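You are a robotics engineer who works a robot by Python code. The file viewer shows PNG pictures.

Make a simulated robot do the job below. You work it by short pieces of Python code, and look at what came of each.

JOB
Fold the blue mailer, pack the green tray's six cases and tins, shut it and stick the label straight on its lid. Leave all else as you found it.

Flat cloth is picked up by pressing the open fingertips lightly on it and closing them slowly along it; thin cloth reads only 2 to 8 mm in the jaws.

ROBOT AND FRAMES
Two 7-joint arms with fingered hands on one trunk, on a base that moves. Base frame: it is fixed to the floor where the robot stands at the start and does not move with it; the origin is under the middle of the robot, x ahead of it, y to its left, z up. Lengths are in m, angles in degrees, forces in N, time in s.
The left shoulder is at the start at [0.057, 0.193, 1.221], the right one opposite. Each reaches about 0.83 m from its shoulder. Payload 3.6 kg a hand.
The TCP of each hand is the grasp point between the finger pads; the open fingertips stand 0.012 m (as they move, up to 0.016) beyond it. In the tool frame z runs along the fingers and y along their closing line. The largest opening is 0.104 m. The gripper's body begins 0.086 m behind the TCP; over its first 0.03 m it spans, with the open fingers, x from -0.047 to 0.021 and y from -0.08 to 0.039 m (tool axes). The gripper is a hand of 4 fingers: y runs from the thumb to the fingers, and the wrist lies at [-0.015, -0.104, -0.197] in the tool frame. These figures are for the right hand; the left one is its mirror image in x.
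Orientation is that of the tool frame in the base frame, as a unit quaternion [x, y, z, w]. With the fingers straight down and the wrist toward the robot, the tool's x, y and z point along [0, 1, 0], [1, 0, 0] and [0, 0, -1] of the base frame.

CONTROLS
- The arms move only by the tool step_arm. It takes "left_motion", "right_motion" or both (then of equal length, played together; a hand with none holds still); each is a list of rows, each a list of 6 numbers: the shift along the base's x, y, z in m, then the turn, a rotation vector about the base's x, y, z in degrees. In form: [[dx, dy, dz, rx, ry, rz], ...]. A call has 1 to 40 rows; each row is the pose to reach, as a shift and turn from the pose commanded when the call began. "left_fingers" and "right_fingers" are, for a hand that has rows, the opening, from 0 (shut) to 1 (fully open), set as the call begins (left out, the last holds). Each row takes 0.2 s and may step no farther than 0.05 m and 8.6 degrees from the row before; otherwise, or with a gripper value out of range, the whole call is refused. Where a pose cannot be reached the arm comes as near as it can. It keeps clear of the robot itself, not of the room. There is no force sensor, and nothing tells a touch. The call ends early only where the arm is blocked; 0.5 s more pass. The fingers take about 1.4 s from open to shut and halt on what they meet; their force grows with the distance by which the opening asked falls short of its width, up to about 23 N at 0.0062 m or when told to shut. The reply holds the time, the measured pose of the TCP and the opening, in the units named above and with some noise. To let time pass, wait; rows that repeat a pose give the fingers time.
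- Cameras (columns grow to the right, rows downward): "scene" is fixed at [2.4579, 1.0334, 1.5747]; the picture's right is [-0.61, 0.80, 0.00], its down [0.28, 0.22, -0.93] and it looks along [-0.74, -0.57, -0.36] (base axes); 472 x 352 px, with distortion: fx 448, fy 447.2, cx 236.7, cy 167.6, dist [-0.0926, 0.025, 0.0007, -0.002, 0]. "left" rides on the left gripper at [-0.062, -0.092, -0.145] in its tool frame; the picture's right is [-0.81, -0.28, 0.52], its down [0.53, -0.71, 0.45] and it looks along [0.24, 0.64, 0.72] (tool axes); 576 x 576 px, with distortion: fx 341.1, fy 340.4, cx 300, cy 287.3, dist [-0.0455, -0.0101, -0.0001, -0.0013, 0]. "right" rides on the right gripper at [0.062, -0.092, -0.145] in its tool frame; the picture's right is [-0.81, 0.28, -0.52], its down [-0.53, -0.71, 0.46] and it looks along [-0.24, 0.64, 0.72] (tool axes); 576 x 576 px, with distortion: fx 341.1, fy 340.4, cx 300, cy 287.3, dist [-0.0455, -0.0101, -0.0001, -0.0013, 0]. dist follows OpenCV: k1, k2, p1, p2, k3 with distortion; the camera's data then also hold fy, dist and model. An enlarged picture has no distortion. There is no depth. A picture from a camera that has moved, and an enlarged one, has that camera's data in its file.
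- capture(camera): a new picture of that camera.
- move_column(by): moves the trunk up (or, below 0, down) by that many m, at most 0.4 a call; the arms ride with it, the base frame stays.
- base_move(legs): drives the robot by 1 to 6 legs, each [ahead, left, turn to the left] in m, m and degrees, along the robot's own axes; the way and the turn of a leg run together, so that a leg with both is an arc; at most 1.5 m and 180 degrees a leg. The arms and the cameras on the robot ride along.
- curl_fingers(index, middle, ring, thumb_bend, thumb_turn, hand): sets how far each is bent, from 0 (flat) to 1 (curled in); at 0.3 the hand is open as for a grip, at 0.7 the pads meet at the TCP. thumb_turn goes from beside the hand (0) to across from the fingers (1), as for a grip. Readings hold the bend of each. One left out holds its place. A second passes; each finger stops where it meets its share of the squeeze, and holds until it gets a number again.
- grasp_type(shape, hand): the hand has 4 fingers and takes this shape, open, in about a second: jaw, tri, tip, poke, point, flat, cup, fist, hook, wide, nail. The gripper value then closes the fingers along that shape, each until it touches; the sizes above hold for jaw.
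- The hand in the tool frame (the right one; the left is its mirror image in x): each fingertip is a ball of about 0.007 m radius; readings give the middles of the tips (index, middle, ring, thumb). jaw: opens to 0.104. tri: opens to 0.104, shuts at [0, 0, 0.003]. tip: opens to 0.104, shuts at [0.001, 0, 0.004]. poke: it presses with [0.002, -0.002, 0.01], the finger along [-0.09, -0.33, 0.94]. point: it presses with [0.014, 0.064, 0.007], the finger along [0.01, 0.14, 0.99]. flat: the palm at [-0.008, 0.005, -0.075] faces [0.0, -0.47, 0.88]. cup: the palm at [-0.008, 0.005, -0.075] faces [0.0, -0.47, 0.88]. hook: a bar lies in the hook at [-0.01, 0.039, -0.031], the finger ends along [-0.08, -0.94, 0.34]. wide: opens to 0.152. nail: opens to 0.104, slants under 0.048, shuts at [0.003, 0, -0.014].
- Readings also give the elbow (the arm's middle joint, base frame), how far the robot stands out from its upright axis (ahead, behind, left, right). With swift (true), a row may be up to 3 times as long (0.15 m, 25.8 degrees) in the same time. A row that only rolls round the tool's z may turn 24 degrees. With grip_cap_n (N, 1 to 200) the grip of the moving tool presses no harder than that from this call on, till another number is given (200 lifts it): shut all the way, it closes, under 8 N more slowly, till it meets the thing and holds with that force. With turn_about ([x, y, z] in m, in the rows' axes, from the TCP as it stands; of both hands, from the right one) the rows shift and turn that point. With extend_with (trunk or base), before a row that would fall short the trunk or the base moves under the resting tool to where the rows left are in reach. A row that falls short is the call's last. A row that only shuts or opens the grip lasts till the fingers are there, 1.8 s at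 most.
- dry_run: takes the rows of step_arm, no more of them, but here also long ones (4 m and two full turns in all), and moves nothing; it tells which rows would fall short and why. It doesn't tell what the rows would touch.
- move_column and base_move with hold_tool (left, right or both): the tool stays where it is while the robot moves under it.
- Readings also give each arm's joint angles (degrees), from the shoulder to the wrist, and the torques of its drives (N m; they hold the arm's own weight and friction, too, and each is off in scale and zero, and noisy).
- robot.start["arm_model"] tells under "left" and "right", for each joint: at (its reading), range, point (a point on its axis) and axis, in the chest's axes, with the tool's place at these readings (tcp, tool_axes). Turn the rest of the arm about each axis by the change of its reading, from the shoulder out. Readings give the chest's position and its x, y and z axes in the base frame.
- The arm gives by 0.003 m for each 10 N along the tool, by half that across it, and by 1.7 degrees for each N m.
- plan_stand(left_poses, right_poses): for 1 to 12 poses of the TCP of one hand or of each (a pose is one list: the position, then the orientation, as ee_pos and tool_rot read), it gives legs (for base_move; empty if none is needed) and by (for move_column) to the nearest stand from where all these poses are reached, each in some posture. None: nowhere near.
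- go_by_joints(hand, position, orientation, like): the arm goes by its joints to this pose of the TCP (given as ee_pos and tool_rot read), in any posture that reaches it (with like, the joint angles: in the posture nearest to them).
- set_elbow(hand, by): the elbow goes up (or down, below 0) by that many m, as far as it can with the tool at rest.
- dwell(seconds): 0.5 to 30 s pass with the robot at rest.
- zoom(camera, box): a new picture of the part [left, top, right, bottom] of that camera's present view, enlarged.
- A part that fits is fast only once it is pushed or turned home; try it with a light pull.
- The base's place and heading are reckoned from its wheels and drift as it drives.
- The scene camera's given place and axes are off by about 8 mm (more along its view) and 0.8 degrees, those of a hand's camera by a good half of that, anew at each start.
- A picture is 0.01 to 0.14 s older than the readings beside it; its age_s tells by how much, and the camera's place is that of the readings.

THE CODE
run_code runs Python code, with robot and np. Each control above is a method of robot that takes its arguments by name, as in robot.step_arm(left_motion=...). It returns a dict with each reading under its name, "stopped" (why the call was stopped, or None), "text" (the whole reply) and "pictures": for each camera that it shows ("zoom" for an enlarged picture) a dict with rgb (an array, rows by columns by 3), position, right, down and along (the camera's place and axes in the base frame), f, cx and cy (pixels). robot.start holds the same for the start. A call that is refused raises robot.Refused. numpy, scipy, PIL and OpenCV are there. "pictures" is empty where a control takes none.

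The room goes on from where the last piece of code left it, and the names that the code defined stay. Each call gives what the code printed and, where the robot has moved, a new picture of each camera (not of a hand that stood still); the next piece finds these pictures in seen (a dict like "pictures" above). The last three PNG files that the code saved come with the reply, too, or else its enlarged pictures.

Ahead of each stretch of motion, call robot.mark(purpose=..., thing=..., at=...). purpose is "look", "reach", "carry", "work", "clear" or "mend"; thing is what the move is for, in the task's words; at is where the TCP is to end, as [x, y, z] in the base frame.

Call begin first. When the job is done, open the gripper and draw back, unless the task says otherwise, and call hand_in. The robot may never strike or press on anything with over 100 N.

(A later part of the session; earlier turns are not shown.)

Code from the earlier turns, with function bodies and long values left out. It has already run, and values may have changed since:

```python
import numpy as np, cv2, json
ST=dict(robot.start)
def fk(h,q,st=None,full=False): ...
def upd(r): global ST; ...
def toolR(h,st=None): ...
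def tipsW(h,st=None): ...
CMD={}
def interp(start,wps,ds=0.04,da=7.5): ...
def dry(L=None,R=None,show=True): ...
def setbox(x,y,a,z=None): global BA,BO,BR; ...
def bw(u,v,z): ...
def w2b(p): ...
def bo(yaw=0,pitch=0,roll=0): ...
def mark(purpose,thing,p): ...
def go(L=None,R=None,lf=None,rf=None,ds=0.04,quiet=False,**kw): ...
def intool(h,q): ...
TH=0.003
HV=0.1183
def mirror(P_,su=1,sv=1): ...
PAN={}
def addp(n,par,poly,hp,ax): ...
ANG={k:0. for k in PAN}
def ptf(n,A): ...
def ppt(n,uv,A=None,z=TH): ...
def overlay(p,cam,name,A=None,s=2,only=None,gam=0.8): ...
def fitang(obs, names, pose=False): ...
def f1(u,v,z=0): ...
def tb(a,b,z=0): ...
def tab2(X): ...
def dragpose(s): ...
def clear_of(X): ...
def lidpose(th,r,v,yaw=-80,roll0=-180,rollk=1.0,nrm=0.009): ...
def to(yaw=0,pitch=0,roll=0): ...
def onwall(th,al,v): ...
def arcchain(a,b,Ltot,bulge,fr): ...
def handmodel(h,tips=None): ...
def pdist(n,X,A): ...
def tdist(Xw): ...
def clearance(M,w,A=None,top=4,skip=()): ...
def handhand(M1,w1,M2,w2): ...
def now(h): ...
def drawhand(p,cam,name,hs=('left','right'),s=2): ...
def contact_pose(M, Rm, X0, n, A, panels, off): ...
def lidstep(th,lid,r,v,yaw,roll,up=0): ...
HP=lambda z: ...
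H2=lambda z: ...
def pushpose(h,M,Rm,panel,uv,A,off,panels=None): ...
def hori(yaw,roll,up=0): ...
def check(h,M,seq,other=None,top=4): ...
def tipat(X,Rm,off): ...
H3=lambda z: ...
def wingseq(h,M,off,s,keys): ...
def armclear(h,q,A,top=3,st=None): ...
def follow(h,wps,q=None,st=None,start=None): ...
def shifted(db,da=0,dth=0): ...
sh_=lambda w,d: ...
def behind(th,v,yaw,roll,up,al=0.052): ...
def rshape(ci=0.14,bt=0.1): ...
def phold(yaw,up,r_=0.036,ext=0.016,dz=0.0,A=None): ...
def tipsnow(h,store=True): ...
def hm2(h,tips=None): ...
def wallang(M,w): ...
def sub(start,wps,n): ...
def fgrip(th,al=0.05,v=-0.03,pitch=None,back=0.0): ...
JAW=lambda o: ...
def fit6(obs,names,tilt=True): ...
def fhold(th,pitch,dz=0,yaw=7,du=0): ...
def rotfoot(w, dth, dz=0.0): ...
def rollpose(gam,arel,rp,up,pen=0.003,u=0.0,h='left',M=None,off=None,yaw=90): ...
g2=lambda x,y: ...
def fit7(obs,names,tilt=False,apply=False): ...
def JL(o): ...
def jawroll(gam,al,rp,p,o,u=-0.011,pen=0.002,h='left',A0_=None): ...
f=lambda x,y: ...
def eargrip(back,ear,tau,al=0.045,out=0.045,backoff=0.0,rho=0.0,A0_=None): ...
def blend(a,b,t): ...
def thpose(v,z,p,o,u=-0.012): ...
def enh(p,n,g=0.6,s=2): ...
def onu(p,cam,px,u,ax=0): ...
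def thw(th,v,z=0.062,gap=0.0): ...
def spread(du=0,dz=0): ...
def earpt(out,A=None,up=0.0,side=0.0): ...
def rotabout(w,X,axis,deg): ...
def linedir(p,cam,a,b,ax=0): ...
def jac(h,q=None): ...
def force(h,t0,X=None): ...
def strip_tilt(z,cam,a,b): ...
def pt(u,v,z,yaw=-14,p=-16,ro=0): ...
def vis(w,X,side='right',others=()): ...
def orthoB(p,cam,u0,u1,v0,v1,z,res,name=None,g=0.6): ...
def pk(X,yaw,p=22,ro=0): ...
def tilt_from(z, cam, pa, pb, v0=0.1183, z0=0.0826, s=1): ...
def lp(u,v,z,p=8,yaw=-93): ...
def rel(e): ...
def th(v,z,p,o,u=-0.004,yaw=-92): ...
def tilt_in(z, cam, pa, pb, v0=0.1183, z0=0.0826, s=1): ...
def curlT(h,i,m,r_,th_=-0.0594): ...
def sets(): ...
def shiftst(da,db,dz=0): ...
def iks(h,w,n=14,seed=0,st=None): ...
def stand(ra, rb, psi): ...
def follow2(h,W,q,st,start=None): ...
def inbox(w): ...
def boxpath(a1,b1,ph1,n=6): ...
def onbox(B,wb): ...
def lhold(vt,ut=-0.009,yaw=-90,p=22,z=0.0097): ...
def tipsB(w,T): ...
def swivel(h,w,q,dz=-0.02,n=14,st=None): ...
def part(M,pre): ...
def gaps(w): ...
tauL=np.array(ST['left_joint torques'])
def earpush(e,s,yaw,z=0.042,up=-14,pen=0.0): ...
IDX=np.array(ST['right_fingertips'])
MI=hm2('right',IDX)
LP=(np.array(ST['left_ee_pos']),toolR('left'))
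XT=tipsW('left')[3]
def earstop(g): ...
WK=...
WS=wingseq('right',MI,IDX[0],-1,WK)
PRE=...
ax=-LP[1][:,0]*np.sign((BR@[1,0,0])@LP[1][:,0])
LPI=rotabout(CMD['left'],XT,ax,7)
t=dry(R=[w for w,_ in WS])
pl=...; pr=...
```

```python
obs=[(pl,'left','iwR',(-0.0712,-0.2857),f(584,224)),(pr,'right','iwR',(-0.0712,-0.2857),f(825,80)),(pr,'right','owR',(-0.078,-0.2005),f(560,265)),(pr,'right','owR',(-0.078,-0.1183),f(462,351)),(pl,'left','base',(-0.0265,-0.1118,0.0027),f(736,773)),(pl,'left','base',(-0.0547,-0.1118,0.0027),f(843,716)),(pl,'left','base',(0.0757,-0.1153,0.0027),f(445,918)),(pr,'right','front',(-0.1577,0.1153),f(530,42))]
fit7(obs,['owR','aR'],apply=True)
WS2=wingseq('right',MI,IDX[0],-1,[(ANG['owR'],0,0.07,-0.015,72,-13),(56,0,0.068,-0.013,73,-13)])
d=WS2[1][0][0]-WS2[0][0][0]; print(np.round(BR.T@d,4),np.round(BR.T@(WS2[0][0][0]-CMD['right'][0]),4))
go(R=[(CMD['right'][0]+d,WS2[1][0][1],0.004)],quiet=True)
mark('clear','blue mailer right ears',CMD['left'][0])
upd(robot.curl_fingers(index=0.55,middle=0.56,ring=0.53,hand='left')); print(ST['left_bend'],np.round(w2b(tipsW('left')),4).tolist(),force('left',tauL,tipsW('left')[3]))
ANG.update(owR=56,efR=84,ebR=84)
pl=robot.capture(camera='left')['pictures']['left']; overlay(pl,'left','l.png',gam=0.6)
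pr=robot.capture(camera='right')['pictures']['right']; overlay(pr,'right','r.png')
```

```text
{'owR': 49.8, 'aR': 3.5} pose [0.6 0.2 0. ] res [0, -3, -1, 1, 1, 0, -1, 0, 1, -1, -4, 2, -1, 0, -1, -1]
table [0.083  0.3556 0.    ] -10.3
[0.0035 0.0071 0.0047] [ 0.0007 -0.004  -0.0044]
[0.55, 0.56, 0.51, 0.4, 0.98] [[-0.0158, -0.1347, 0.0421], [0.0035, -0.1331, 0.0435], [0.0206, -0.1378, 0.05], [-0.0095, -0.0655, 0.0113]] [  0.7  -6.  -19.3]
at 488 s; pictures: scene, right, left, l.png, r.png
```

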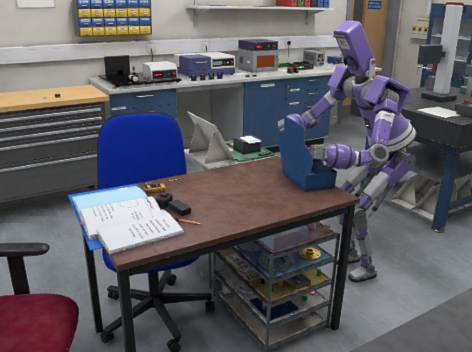

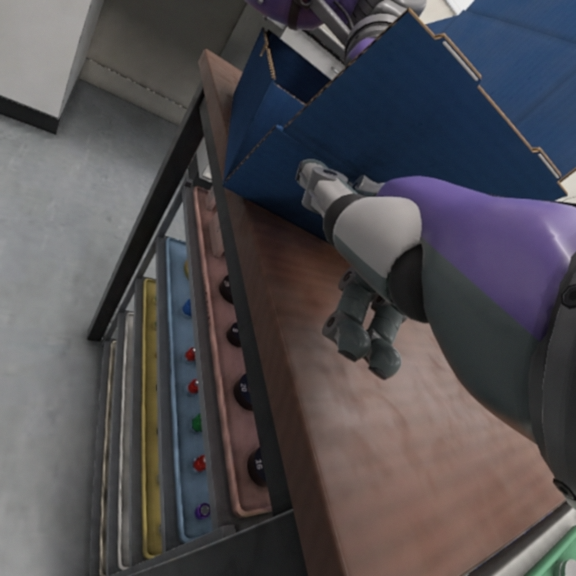

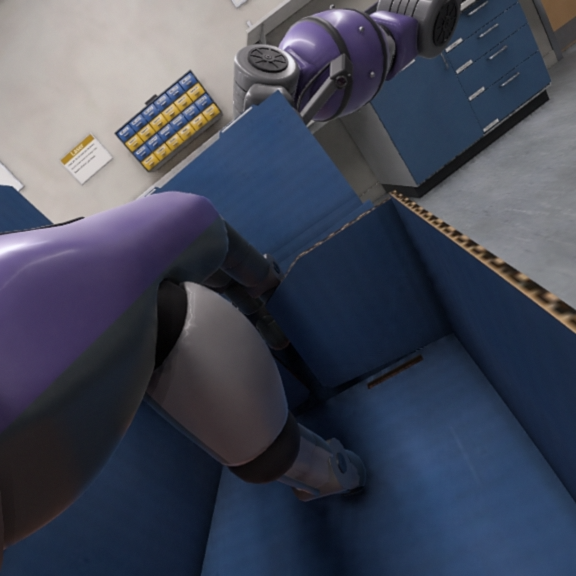

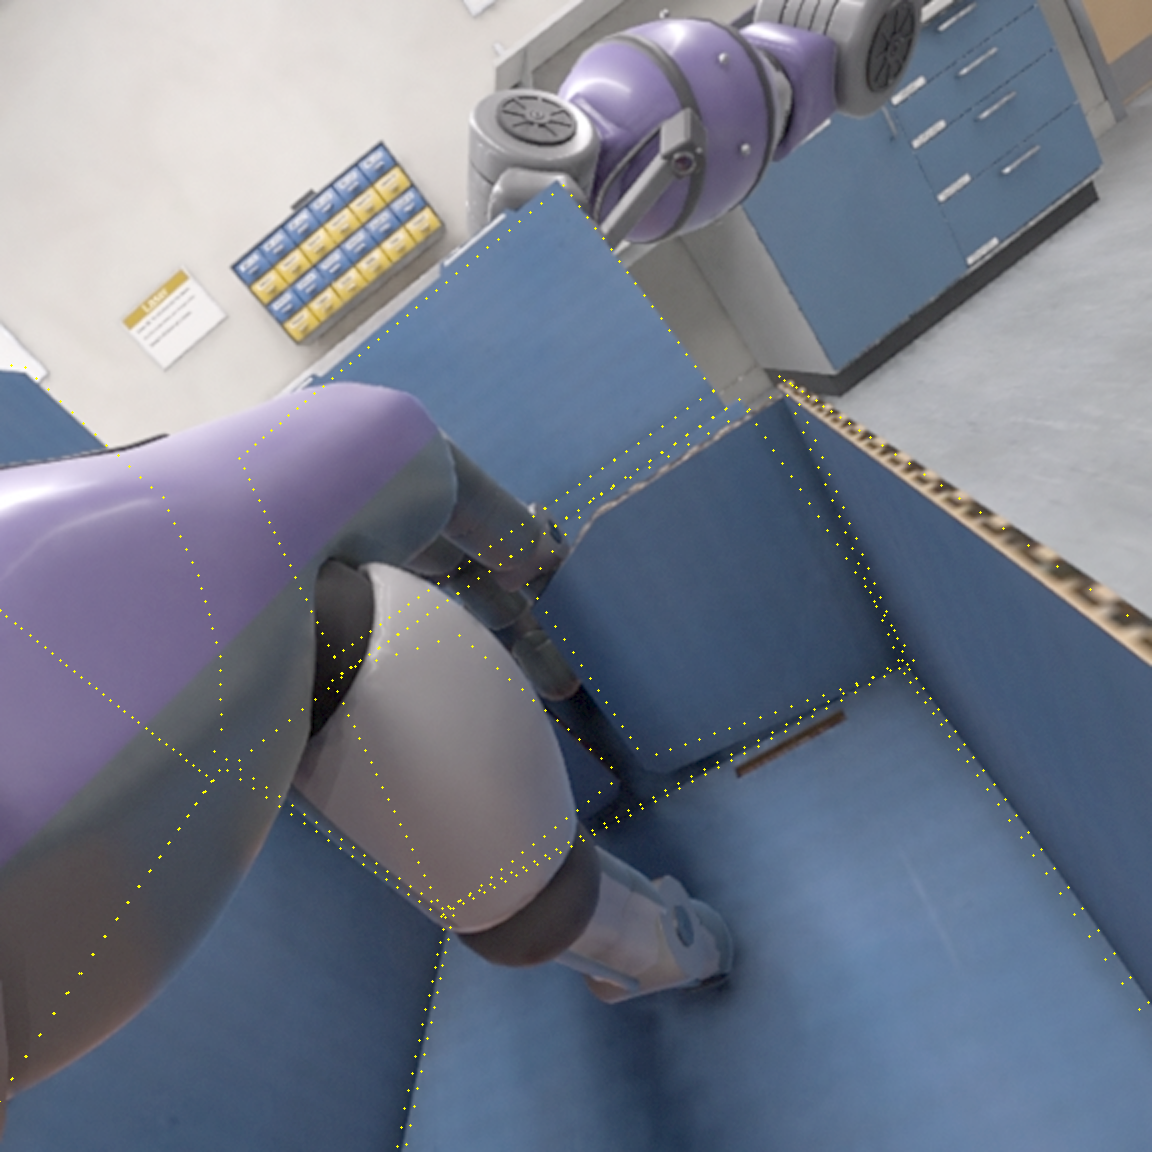

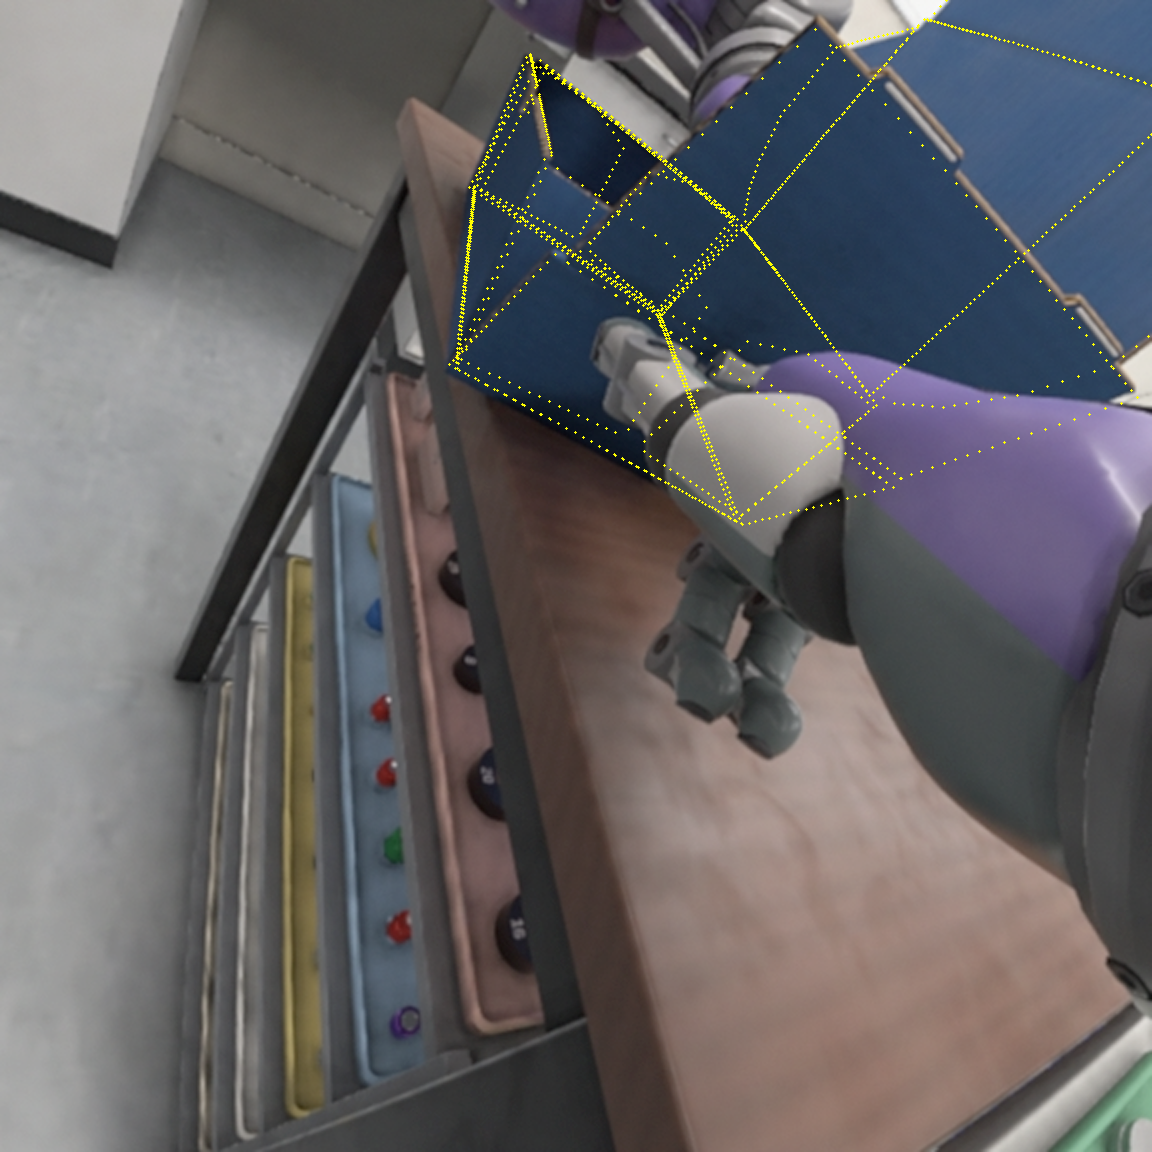

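```python
ANG.update(owR=57,efR=86,ebR=87)
ML=hm2('left'); MC=hm2('left',JL(0.05)); TC=np.array(JL(0.05))
LP=(np.array(ST['left_ee_pos']),toolR('left'))
UP=[sh_(LP,(0,-0.001,0.012)),sh_(LP,(0,-0.002,0.042)),(LP[0]+BR@[0,0.03,0.062],bo(-90,22))]
AN=[(bw(-0.008,-0.02,0.085),bo(-90,14)),(bw(-0.008,0.022,0.045),bo(-90,7)),tipat(bw(-0.008,0.036,0.016),bo(-90,5),TC[3])]
for w in interp(LP,UP,0.012): print(np.round(w2b(w[0]),3),clearance(ML,w,ANG,3,skip=('base',)))
for w in interp(UP[-1],AN,0.02): print(np.round(w2b(w[0]),3),clearance(MC,w,ANG,2,skip=('base',)),clearance(ML,w,ANG,1,skip=('base',)))
for al in(60,90,110,130,150): print(al,clearance(MC,AN[-1],dict(ANG,owR=90,stR=al/2,iwR=al/2),1,skip=[n for n in PAN if n!='iwR']))
for q,e,a in follow('left',UP+AN): print(np.round(q),armclear('left',q,ANG,2)[0])
t=dry(L=UP+AN)
if t.startswith('every'):
    go(L=[UP[0]+(0.007,),UP[1]+(0.016,),UP[2]+(0.02,)],quiet=True)
    mark('reach','blue mailer floor',AN[-1][0])
    go(L=[w+(0.02,) for w in AN],lf=0.05); tauL=np.array(ST['left_joint torques'])
    print(np.round(w2b(tipsW('left')),4).tolist())
    pl=robot.capture(camera='left')['pictures']['left']; overlay(pl,'left','l.png',gam=0.6)
    pr=robot.capture(camera='right')['pictures']['right']; overlay(pr,'right','r.png')
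```

```text
[-0.007 -0.11   0.042] [(2.7, 'owR', 'indexT'), (6.8, 'ebR', 'middleT'), (6.8, 'efR', 'indexT')]
[-0.007 -0.11   0.048] [(5.6, 'owR', 'indexT'), (7.2, 'efR', 'indexT'), (7.5, 'ebR', 'middleT')]
[-0.007 -0.111  0.058] [(7.5, 'efR', 'indexT'), (8.2, 'ebR', 'middleT'), (10.7, 'owR', 'indexT')]
[-0.007 -0.111  0.068] [(7.7, 'efR', 'indexT'), (9.1, 'ebR', 'middleT'), (15.9, 'owR', 'indexT')]
[-0.007 -0.111  0.078] [(10.3, 'efR', 'indexT'), (13.4, 'ebR', 'middleT'), (21.1, 'owR', 'indexT')]
[-0.007 -0.103  0.083] [(7.4, 'efR', 'indexT'), (12.6, 'ebR', 'middleT'), (25.7, 'lid', 'wrist')]
[-0.007 -0.095  0.088] [(9.6, 'efR', 'indexT'), (15.6, 'ebR', 'middleT'), (25.7, 'lid', 'wrist')]
[-0.007 -0.087  0.093] [(14.3, 'efR', 'indexT'), (19.8, 'ebR', 'ringT'), (25.6, 'lid', 'wrist')]
[-0.007 -0.079  0.098] [(21.1, 'efR', 'indexT'), (24.8, 'ebR', 'ringT'), (25.6, 'tuck', 'wrist')]
[-0.008 -0.065  0.095] [(25.9, 'tuck', 'wrist'), (26.5, 'lid', 'wrist')] [(25.9, 'tuck', 'wrist')]
[-0.008 -0.05   0.092] [(26.4, 'tuck', 'wrist'), (27.1, 'lid', 'wrist')] [(26.4, 'tuck', 'wrist')]
[-0.008 -0.035  0.088] [(28.0, 'tuck', 'wrist'), (28.4, 'lid', 'wrist')] [(28.0, 'tuck', 'wrist')]
[-0.008 -0.02   0.085] [(30.5, 'tuck', 'wrist'), (30.7, 'dfL', 'wrist')] [(30.5, 'tuck', 'wrist')]
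[-0.008 -0.006  0.072] [(28.8, 'dfL', 'wrist'), (31.5, 'lid', 'wrist')] [(28.8, 'dfL', 'wrist')]
[-0.008  0.008  0.058] [(27.0, 'dfL', 'wrist'), (33.3, 'lid', 'wrist')] [(27.0, 'dfL', 'wrist')]
[-0.008  0.022  0.045] [(25.4, 'dfL', 'wrist'), (33.7, 'table', 'thumbT')] [(23.1, 'iwL', 'thumb5')]
[-0.008  0.024  0.032] [(21.4, 'table', 'thumbT'), (24.0, 'dfL', 'wrist')] [(17.6, 'table', 'thumbT')]
[-0.008  0.026  0.02 ] [(9.0, 'table', 'thumbT'), (23.6, 'dfL', 'wrist')] [(5.9, 'table', 'thumbT')]
60 [(9.0, 'table', 'thumbT')]
90 [(9.0, 'table', 'thumbT')]
110 [(9.0, 'table', 'thumbT')]
130 [(9.0, 'table', 'thumbT')]
150 [(9.0, 'table', 'thumbT')]
[ 57.  34. -21.  86. -80.  79. 107.] [(30, 'lid', 9), (32, 'front', 6)]
[ 58.  35. -20.  90. -80.  80. 111.] [(31, 'lid', 9), (35, 'tuck', 9)]
[ 61.  39. -20.  92. -80.  83. 115.] [(31, 'lid', 9), (31, 'tuck', 9)]
[ 62.  44. -20.  89. -81.  87. 112.] [(36, 'dfL', 9), (36, 'lid', 9)]
[ 61.  47. -22.  85. -86.  88. 106.] [(31, 'dfL', 9), (41, 'lid', 9)]
[ 60.  46. -24.  83. -89.  86. 104.] [(29, 'dfL', 9), (39, 'lid', 9)]
every row is in reach
left t 491.8 box [-0.0088  0.0243  0.0201] err mm [-0.8 -1.4  0.2] deg [-0.1  0.4  0. ] open 0.006 bend [0.68, 0.69, 0.68, 0.68, 1.0]
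   q [60.6, 45.9, -24.4, 83.6, -88.0, 86.0, 104.7] tau [9.15, 8.05, 5.24, 3.23, 0.23, -0.18, -0.1]
   tips [[-0.0065, 0.0096, 0.0036], [0.0109, 0.0089, 0.0029], [0.0283, 0.0105, -0.0003], [-0.0009, -0.0086, 0.0029]]
[[-0.0154, 0.0144, 0.0174], [0.002, 0.0152, 0.0179], [0.0195, 0.0139, 0.0211], [-0.0098, 0.0326, 0.0164]]
at 492 s; pictures: scene, left, l.png, r.png
```

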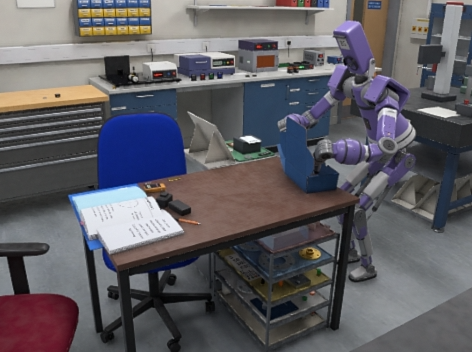

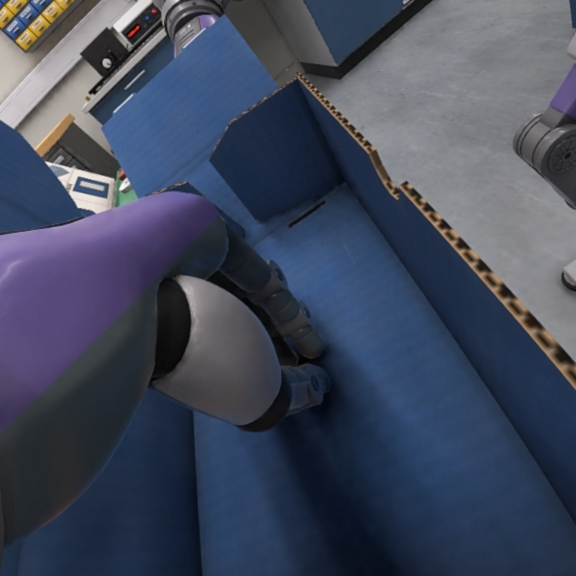

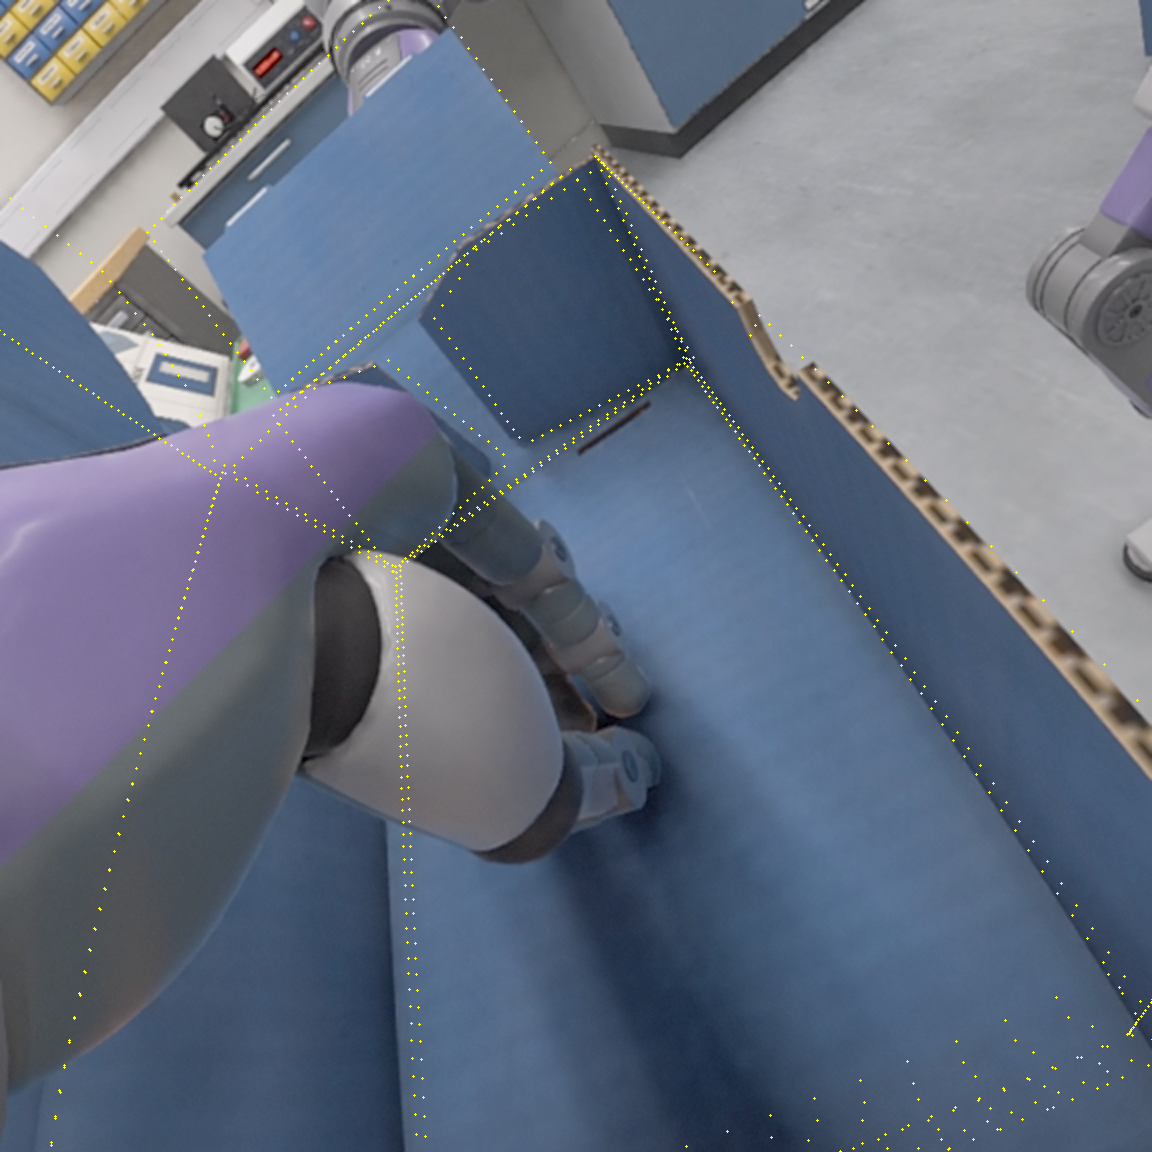

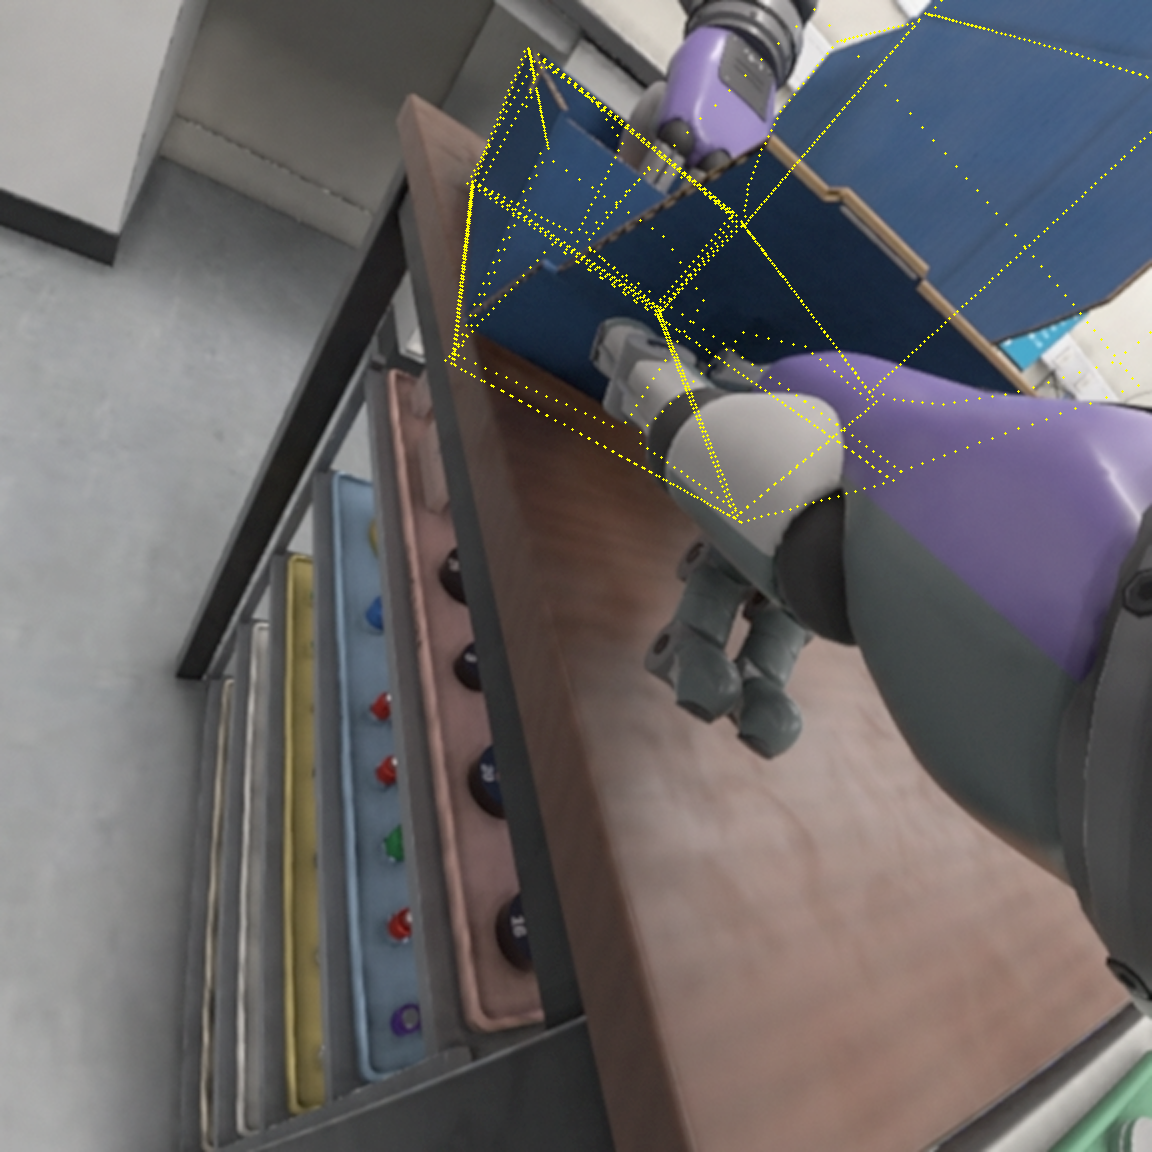

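```python
w=sh_(CMD['left'],(0,0.002,-0.0145)); mark('work','blue mailer floor',w[0])
go(L=[w+(0.005,)]); print(np.round(w2b(tipsW('left')),4).tolist(),force('left',tauL,tipsW('left')[3]))
pl=robot.capture(camera='left')['pictures']['left']; enh(pl,'l.png',0.6)
pr=robot.capture(camera='right')['pictures']['right']; enh(pr,'r.png',0.7)
```

```text
left t 492.9 box [-0.0069  0.0266  0.0146] err mm [ 1.1 -1.1  9.2] deg [0.1 0.  0.2] open 0.0064 bend [0.68, 0.69, 0.68, 0.67, 1.0]
   q [60.7, 45.7, -24.7, 82.2, -88.3, 85.6, 103.4] tau [3.91, 4.54, 0.48, -0.1, -1.34, -0.54, -0.31]
   tips [[-0.0065, 0.0096, 0.0036], [0.0109, 0.0089, 0.0029], [0.0283, 0.0105, -0.0003], [-0.0013, -0.0079, 0.002]]
[[-0.0134, 0.0167, 0.0118], [0.004, 0.0176, 0.0125], [0.0214, 0.0163, 0.0158], [-0.0082, 0.0343, 0.0119]] [  5.   -4.  -18.8]
at 493 s; pictures: scene, left, l.png, r.png
```

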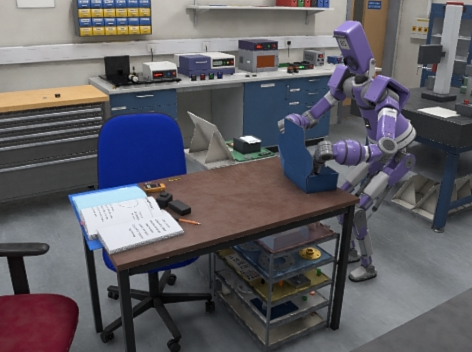

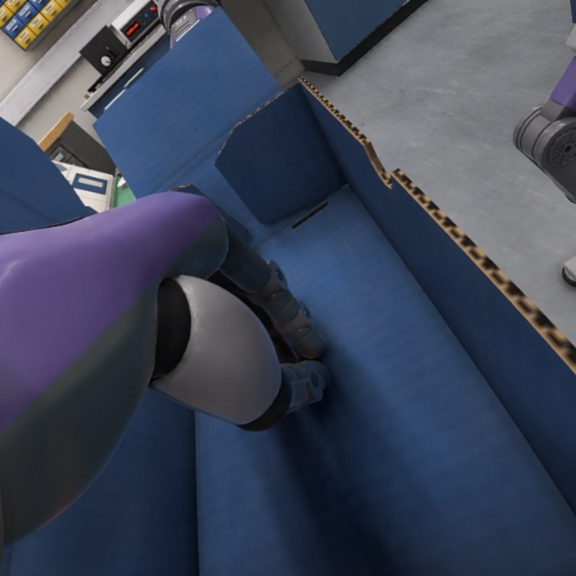

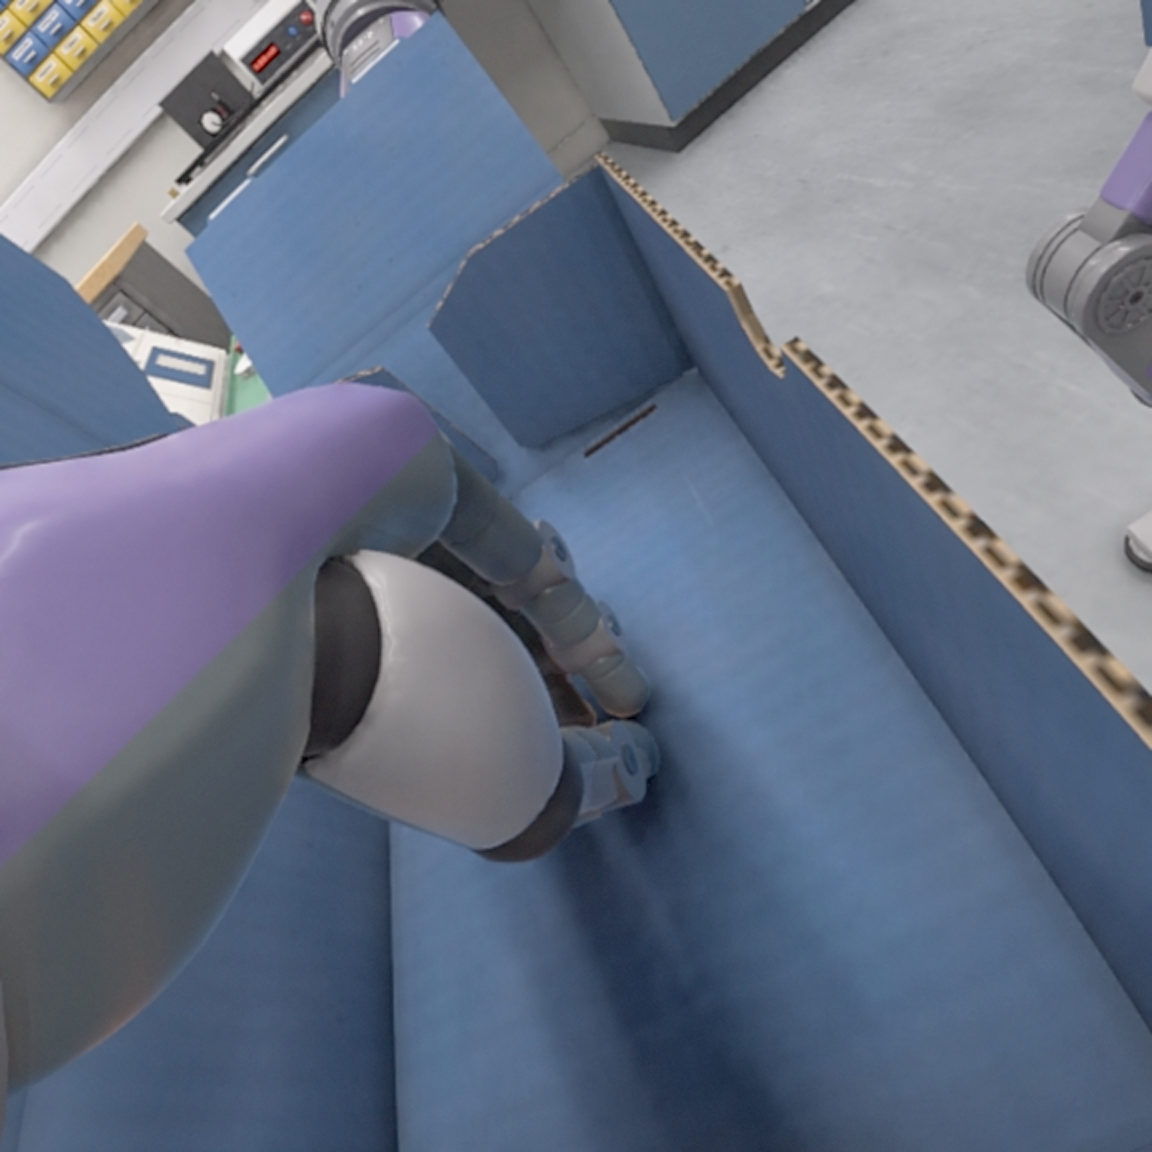

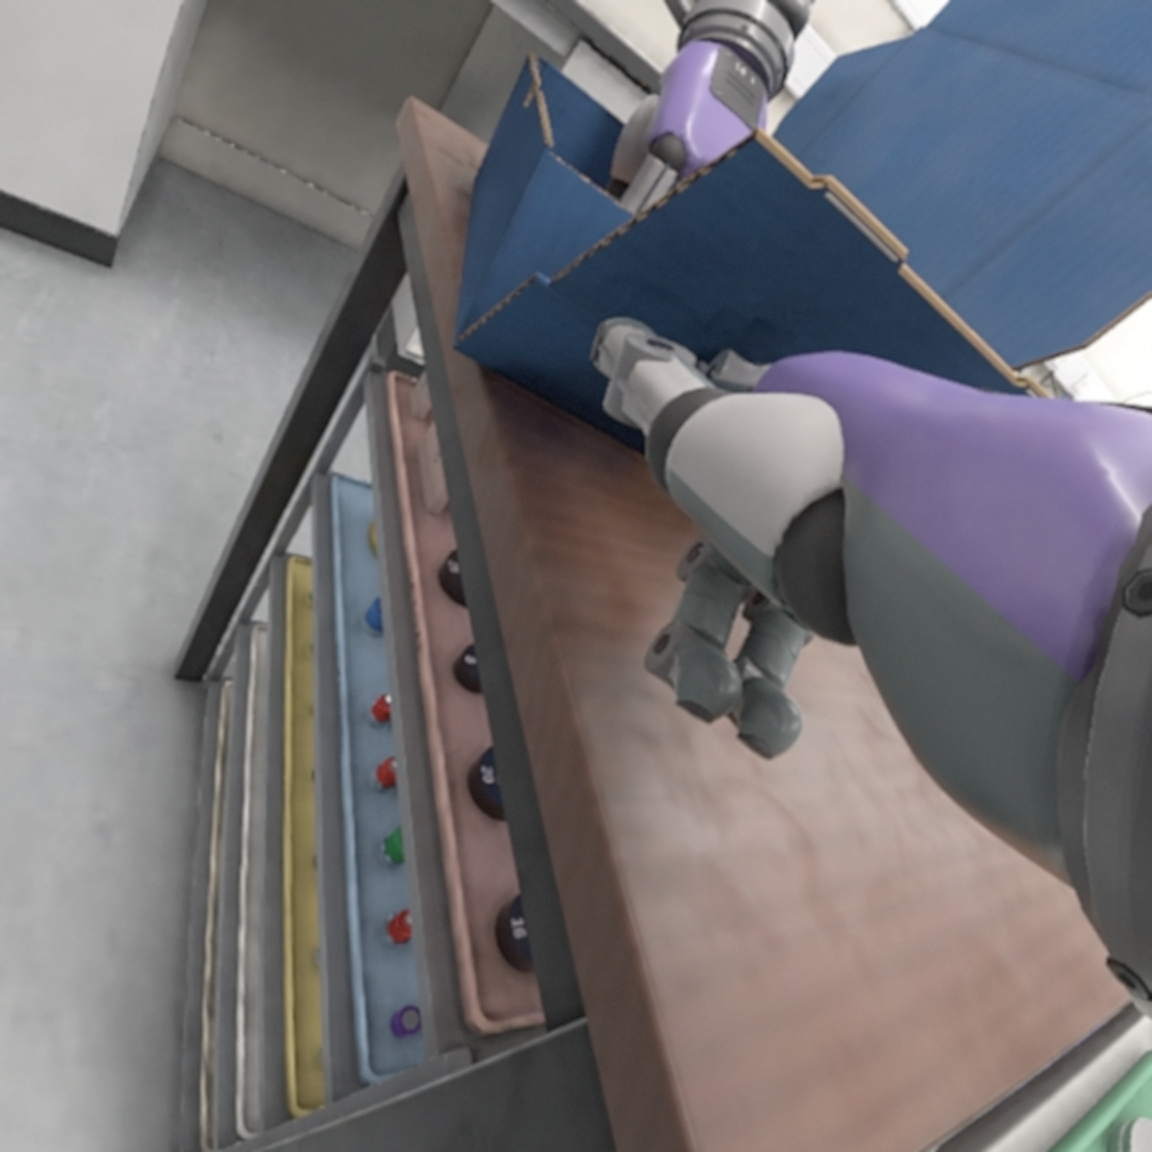

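```python
obs=[(pl,'left','iwR',(-0.0712,-0.2857),f(438,10)),(pl,'left','iwR',(0.0712,-0.2857),f(186,252)),(pr,'right','iwR',(-0.0712,-0.2857),f(758,131)),(pr,'right','owR',(-0.078,-0.2005),f(538,274)),(pr,'right','owR',(-0.078,-0.1183),f(455,346)),(pl,'left','base',(-0.0265,-0.1118,0.0027),f(586,456)),(pl,'left','base',(-0.0547,-0.1118,0.0027),f(655,406)),(pr,'right','front',(-0.1577,0.1153),f(532,57)),(pl,'left','front',(-0.1577,-0.1153),f(601,155)),(pl,'left','efR',(-0.14,-0.1878),f(429,327)),(pl,'left','ebR',(0.14,-0.1878),f(383,367))]
ANG['owR']=45; fit7(obs,['owR','aR','front','efR','ebR'],apply=True)
WS3=wingseq('right',MI,IDX[0],-1,[(ANG['owR'],0,0.075,-0.013,73,-13),(58,0,0.07,-0.01,76,-13),(74,0,0.068,-0.006,80,-13),(88,0,0.068,-0.003,84,-13)])
print(np.round(BR.T@(WS3[0][0][0]-CMD['right'][0]),4))
for w,A in WS3: print(tipsB(w,IDX)[0],clearance(MI,w,A,3))
tauR=np.array(ST['right_joint torques'])
t=dry(R=[w for w,_ in WS3[1:]])
if t.startswith('every'):
    mark('work','blue mailer right side wall',WS3[-1][0][0])
    go(R=[WS3[1][0]+(0.007,)]); print(force('right',tauR,tipsW('right')[0]),force('left',tauL,tipsW('left')[3]))
    pl=robot.capture(camera='left')['pictures']['left']; overlay(pl,'left','l.png',dict(ANG,owR=58),gam=0.6)
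```

```text
{'owR': 46.4, 'aR': 2.6, 'front': 84.0, 'efR': 84.7, 'ebR': 85.3} pose [ 2.5 19.  -0.3] res [2, 2, 1, 0, 1, -2, 0, 0, -1, 0, 3, -1, -1, 2, 1, -3, -1, -1, -1, 0, -2, 0]
table [0.0889 0.3739 0.    ] -10.6
[ 0.0018  0.0009 -0.0095]
[-0.013, -0.179, 0.047] [(0.1, 'iwR', 'index6'), (0.6, 'stR', 'index7'), (1.2, 'owR', 'index7')]
[-0.01, -0.164, 0.055] [(0.1, 'owR', 'index7'), (0.2, 'stR', 'index7'), (1.9, 'iwR', 'index6')]
[-0.006, -0.145, 0.064] [(0.1, 'owR', 'indexT'), (2.1, 'stR', 'index7'), (3.8, 'efR', 'indexT')]
[-0.003, -0.129, 0.069] [(0.1, 'owR', 'indexT'), (4.9, 'stR', 'index7'), (5.1, 'efR', 'indexT')]
every row is in reach
right t 494.0 box [-0.0219 -0.2523  0.0084] err mm [-1.2 -1.5  0.2] deg [ 0.2 -0.1 -0.3] open 0.0394 bend [0.01, 0.9, 0.9, 0.34, 0.16]
   q [60.0, 29.6, -40.8, 98.0, -105.7, 59.5, 136.4] tau [13.24, 0.74, 5.05, 5.75, 0.61, -0.99, 0.12]
   tips [[0.0123, 0.0947, -0.0229], [-0.0093, -0.0137, -0.0388], [-0.0238, -0.0172, -0.0434], [0.0405, 0.0566, -0.0464]]
[ 2.1  3.1 -0.2] [  4.8  -1.2 -19.3]
at 494 s; pictures: scene, right, l.png
```

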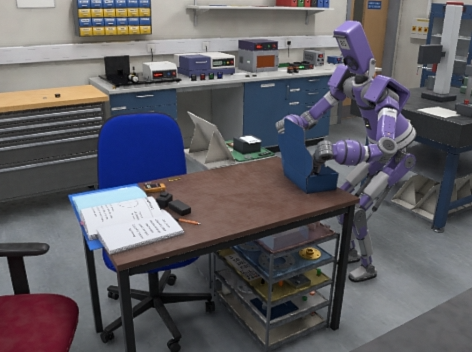

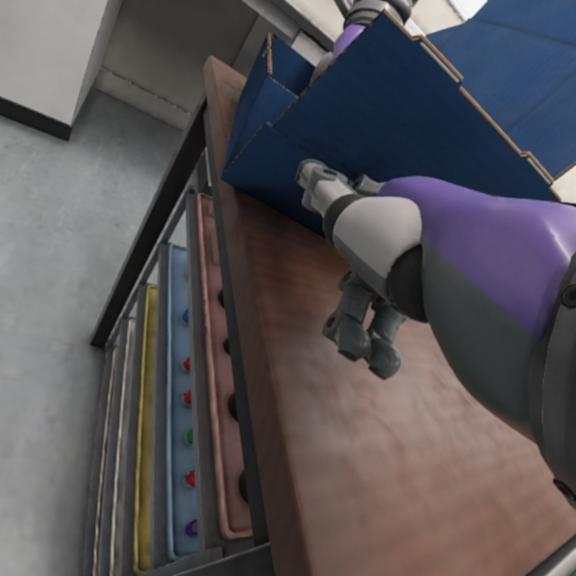

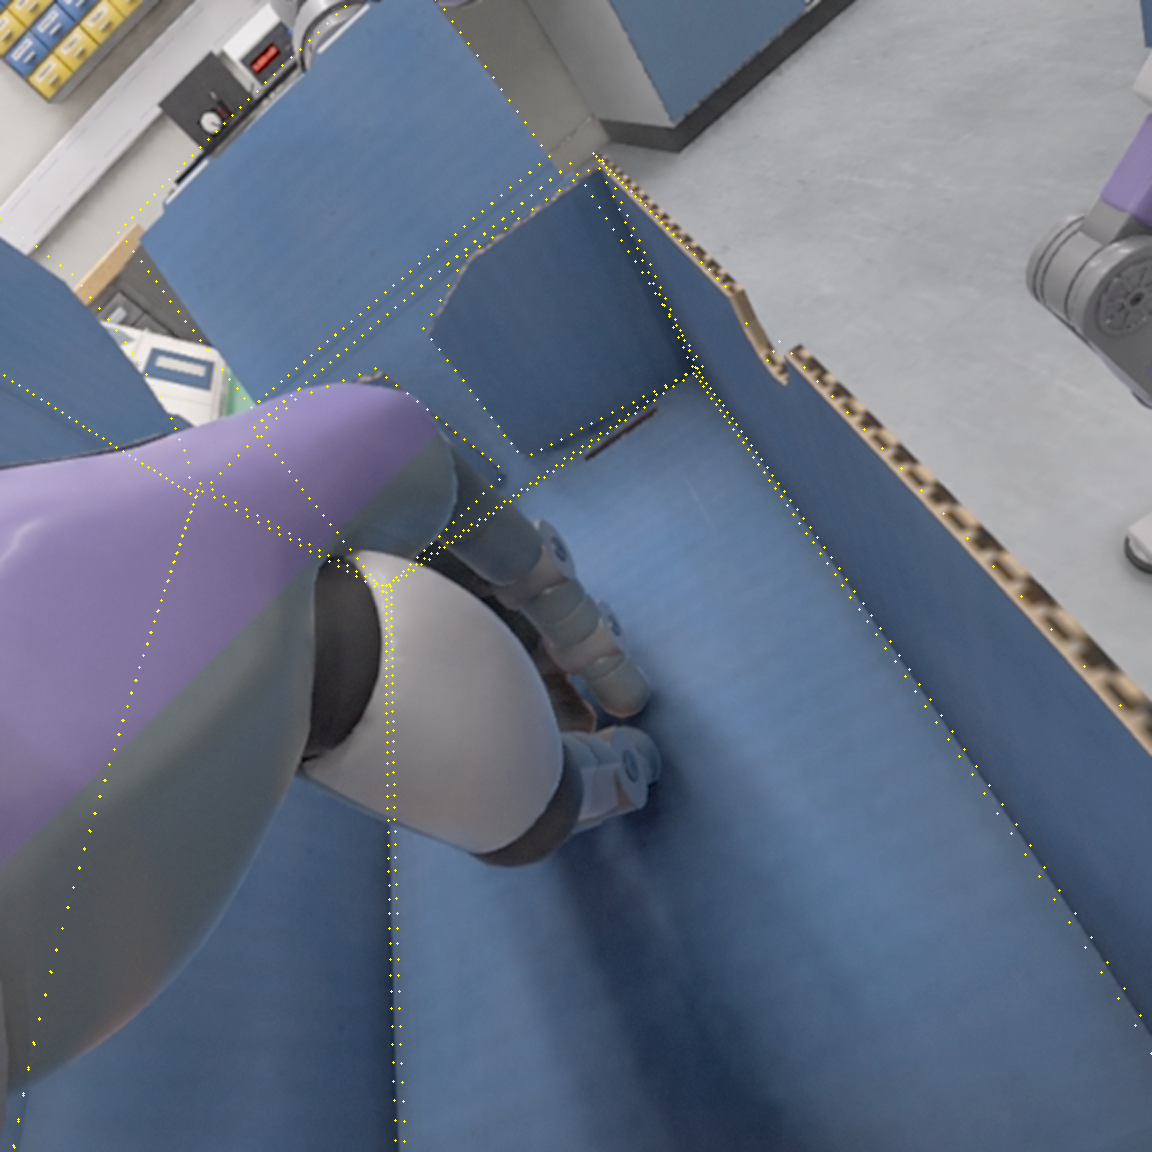

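```python
A=dict(ANG,owR=86,stR=6,iwR=6,efR=89,ebR=89)
P3=pushpose('right',MI,hori(87,0,-10),'iwR',(0.0,-(HV+0.128)),A,IDX[0],['iwR']); print(tipsB(P3,IDX),np.round(w2b(P3[0]),3))
MJ=hm2('right',JAW(1)); print(tipsB(P3,np.array(JAW(1))),clearance(MJ,P3,dict(A,owR=62),3))
JK=[(85,26,.044,23,1),(89,52,.045,28,1),(90,72,.045,28,1),(90,84,.046,28,.8),(90,100,.047,25,.6),(90,114,.047,21,.44),(90,130,.048,14,.36)]
for k in JK:
    w,A_,M=jawroll(*k,h='right'); print(k,np.round(w2b(w[0]),3),tipsB(w,np.array(JAW(k[4]))),clearance(M,w,A_,3))
W=[w for w,_ in WS3[2:]]+[P3]
t=dry(R=W+[jawroll(*k,h='right')[0] for k in JK])
if t.startswith('every'):
    go(R=[W[0]+(0.009,),W[1]+(0.007,)],quiet=True); print(force('right',tauR,tipsW('right')[0]),force('left',tauL,tipsW('left')[3]))
    pl=robot.capture(camera='left')['pictures']['left']; overlay(pl,'left','l0.png',dict(ANG,owR=88,efR=89,ebR=89),gam=0.6)
    go(R=[P3+(0.015,)]); ANG.update(A)
    pl=robot.capture(camera='left')['pictures']['left']; overlay(pl,'left','l.png',gam=0.6)
    pr=robot.capture(camera='right')['pictures']['right']; overlay(pr,'right','r.png')
```

```text
[[-0.0, -0.127, 0.13], [0.014, -0.237, 0.111], [0.028, -0.242, 0.114], [-0.032, -0.17, 0.14]] [ 0.006 -0.211  0.078]
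[[0.003, -0.154, 0.093], [0.02, -0.155, 0.093], [0.037, -0.156, 0.097], [0.003, -0.267, 0.057]] [(-7.7, 'iwR', 'middle2'), (5.7, 'stR', 'middleT'), (11.0, 'owR', 'middleT')]
(85, 26, 0.044, 23, 1) [-0.011 -0.173  0.108] [[-0.017, -0.117, 0.128], [-0.0, -0.117, 0.127], [0.017, -0.118, 0.131], [-0.011, -0.227, 0.082]] [(-2.0, 'iwR', 'middleT'), (31.2, 'stR', 'middleT'), (37.2, 'owR', 'middleT')]
(89, 52, 0.045, 28, 1) [-0.011 -0.145  0.095] [[-0.017, -0.091, 0.119], [-0.0, -0.091, 0.119], [0.017, -0.092, 0.123], [-0.011, -0.197, 0.064]] [(-2.0, 'iwR', 'middleT'), (31.8, 'stR', 'middleT'), (37.4, 'owR', 'middleT')]
(90, 72, 0.045, 28, 1) [-0.011 -0.134  0.083] [[-0.017, -0.08, 0.107], [0.0, -0.08, 0.107], [0.017, -0.081, 0.111], [-0.011, -0.185, 0.052]] [(-2.0, 'iwR', 'middleT'), (31.6, 'stR', 'middleT'), (36.7, 'owR', 'middleT')]
(90, 84, 0.046, 28, 0.8) [-0.011 -0.12   0.08 ] [[-0.017, -0.076, 0.099], [-0.0, -0.075, 0.099], [0.017, -0.076, 0.103], [-0.011, -0.162, 0.054]] [(-2.0, 'iwR', 'middleT'), (32.0, 'efR', 'thumbT'), (32.3, 'stR', 'indexT')]
(90, 100, 0.047, 25, 0.6) [-0.011 -0.109  0.075] [[-0.017, -0.072, 0.088], [-0.0, -0.072, 0.087], [0.017, -0.073, 0.091], [-0.011, -0.143, 0.055]] [(-2.0, 'iwR', 'middleT'), (12.4, 'efR', 'thumbT'), (16.0, 'owR', 'thumbT')]
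(90, 114, 0.047, 21, 0.44) [-0.011 -0.103  0.07 ] [[-0.017, -0.073, 0.077], [-0.0, -0.073, 0.077], [0.017, -0.074, 0.081], [-0.011, -0.13, 0.056]] [(-2.0, 'iwR', 'middleT'), (-0.1, 'efR', 'thumbT'), (3.5, 'owR', 'thumbT')]
(90, 130, 0.048, 14, 0.36) [-0.011 -0.102  0.062] [[-0.017, -0.077, 0.065], [0.0, -0.076, 0.065], [0.017, -0.076, 0.069], [-0.011, -0.128, 0.053]] [(-2.7, 'efR', 'thumbT'), (-2.0, 'iwR', 'middleT'), (0.8, 'owR', 'thumbT')]
every row is in reach
[3.3 4.7 0.9] [  6.1   1.3 -20.5]
right t 497.5 box [ 0.0061 -0.2098  0.0758] err mm [-0.1  1.6 -2.6] deg [-0.  -0.2 -0.2] open 0.0397 bend [0.0, 0.9, 0.9, 0.34, 0.16]
   q [72.4, 22.0, -41.6, 89.4, -96.7, 69.4, 130.1] tau [15.4, -0.25, 5.0, 4.47, 0.63, -0.65, 0.01]
   tips [[0.0123, 0.0958, -0.0232], [-0.0093, -0.0137, -0.0388], [-0.0238, -0.0172, -0.0434], [0.0405, 0.0566, -0.0464]]
at 498 s; pictures: scene, right, l0.png, l.png, r.png
```

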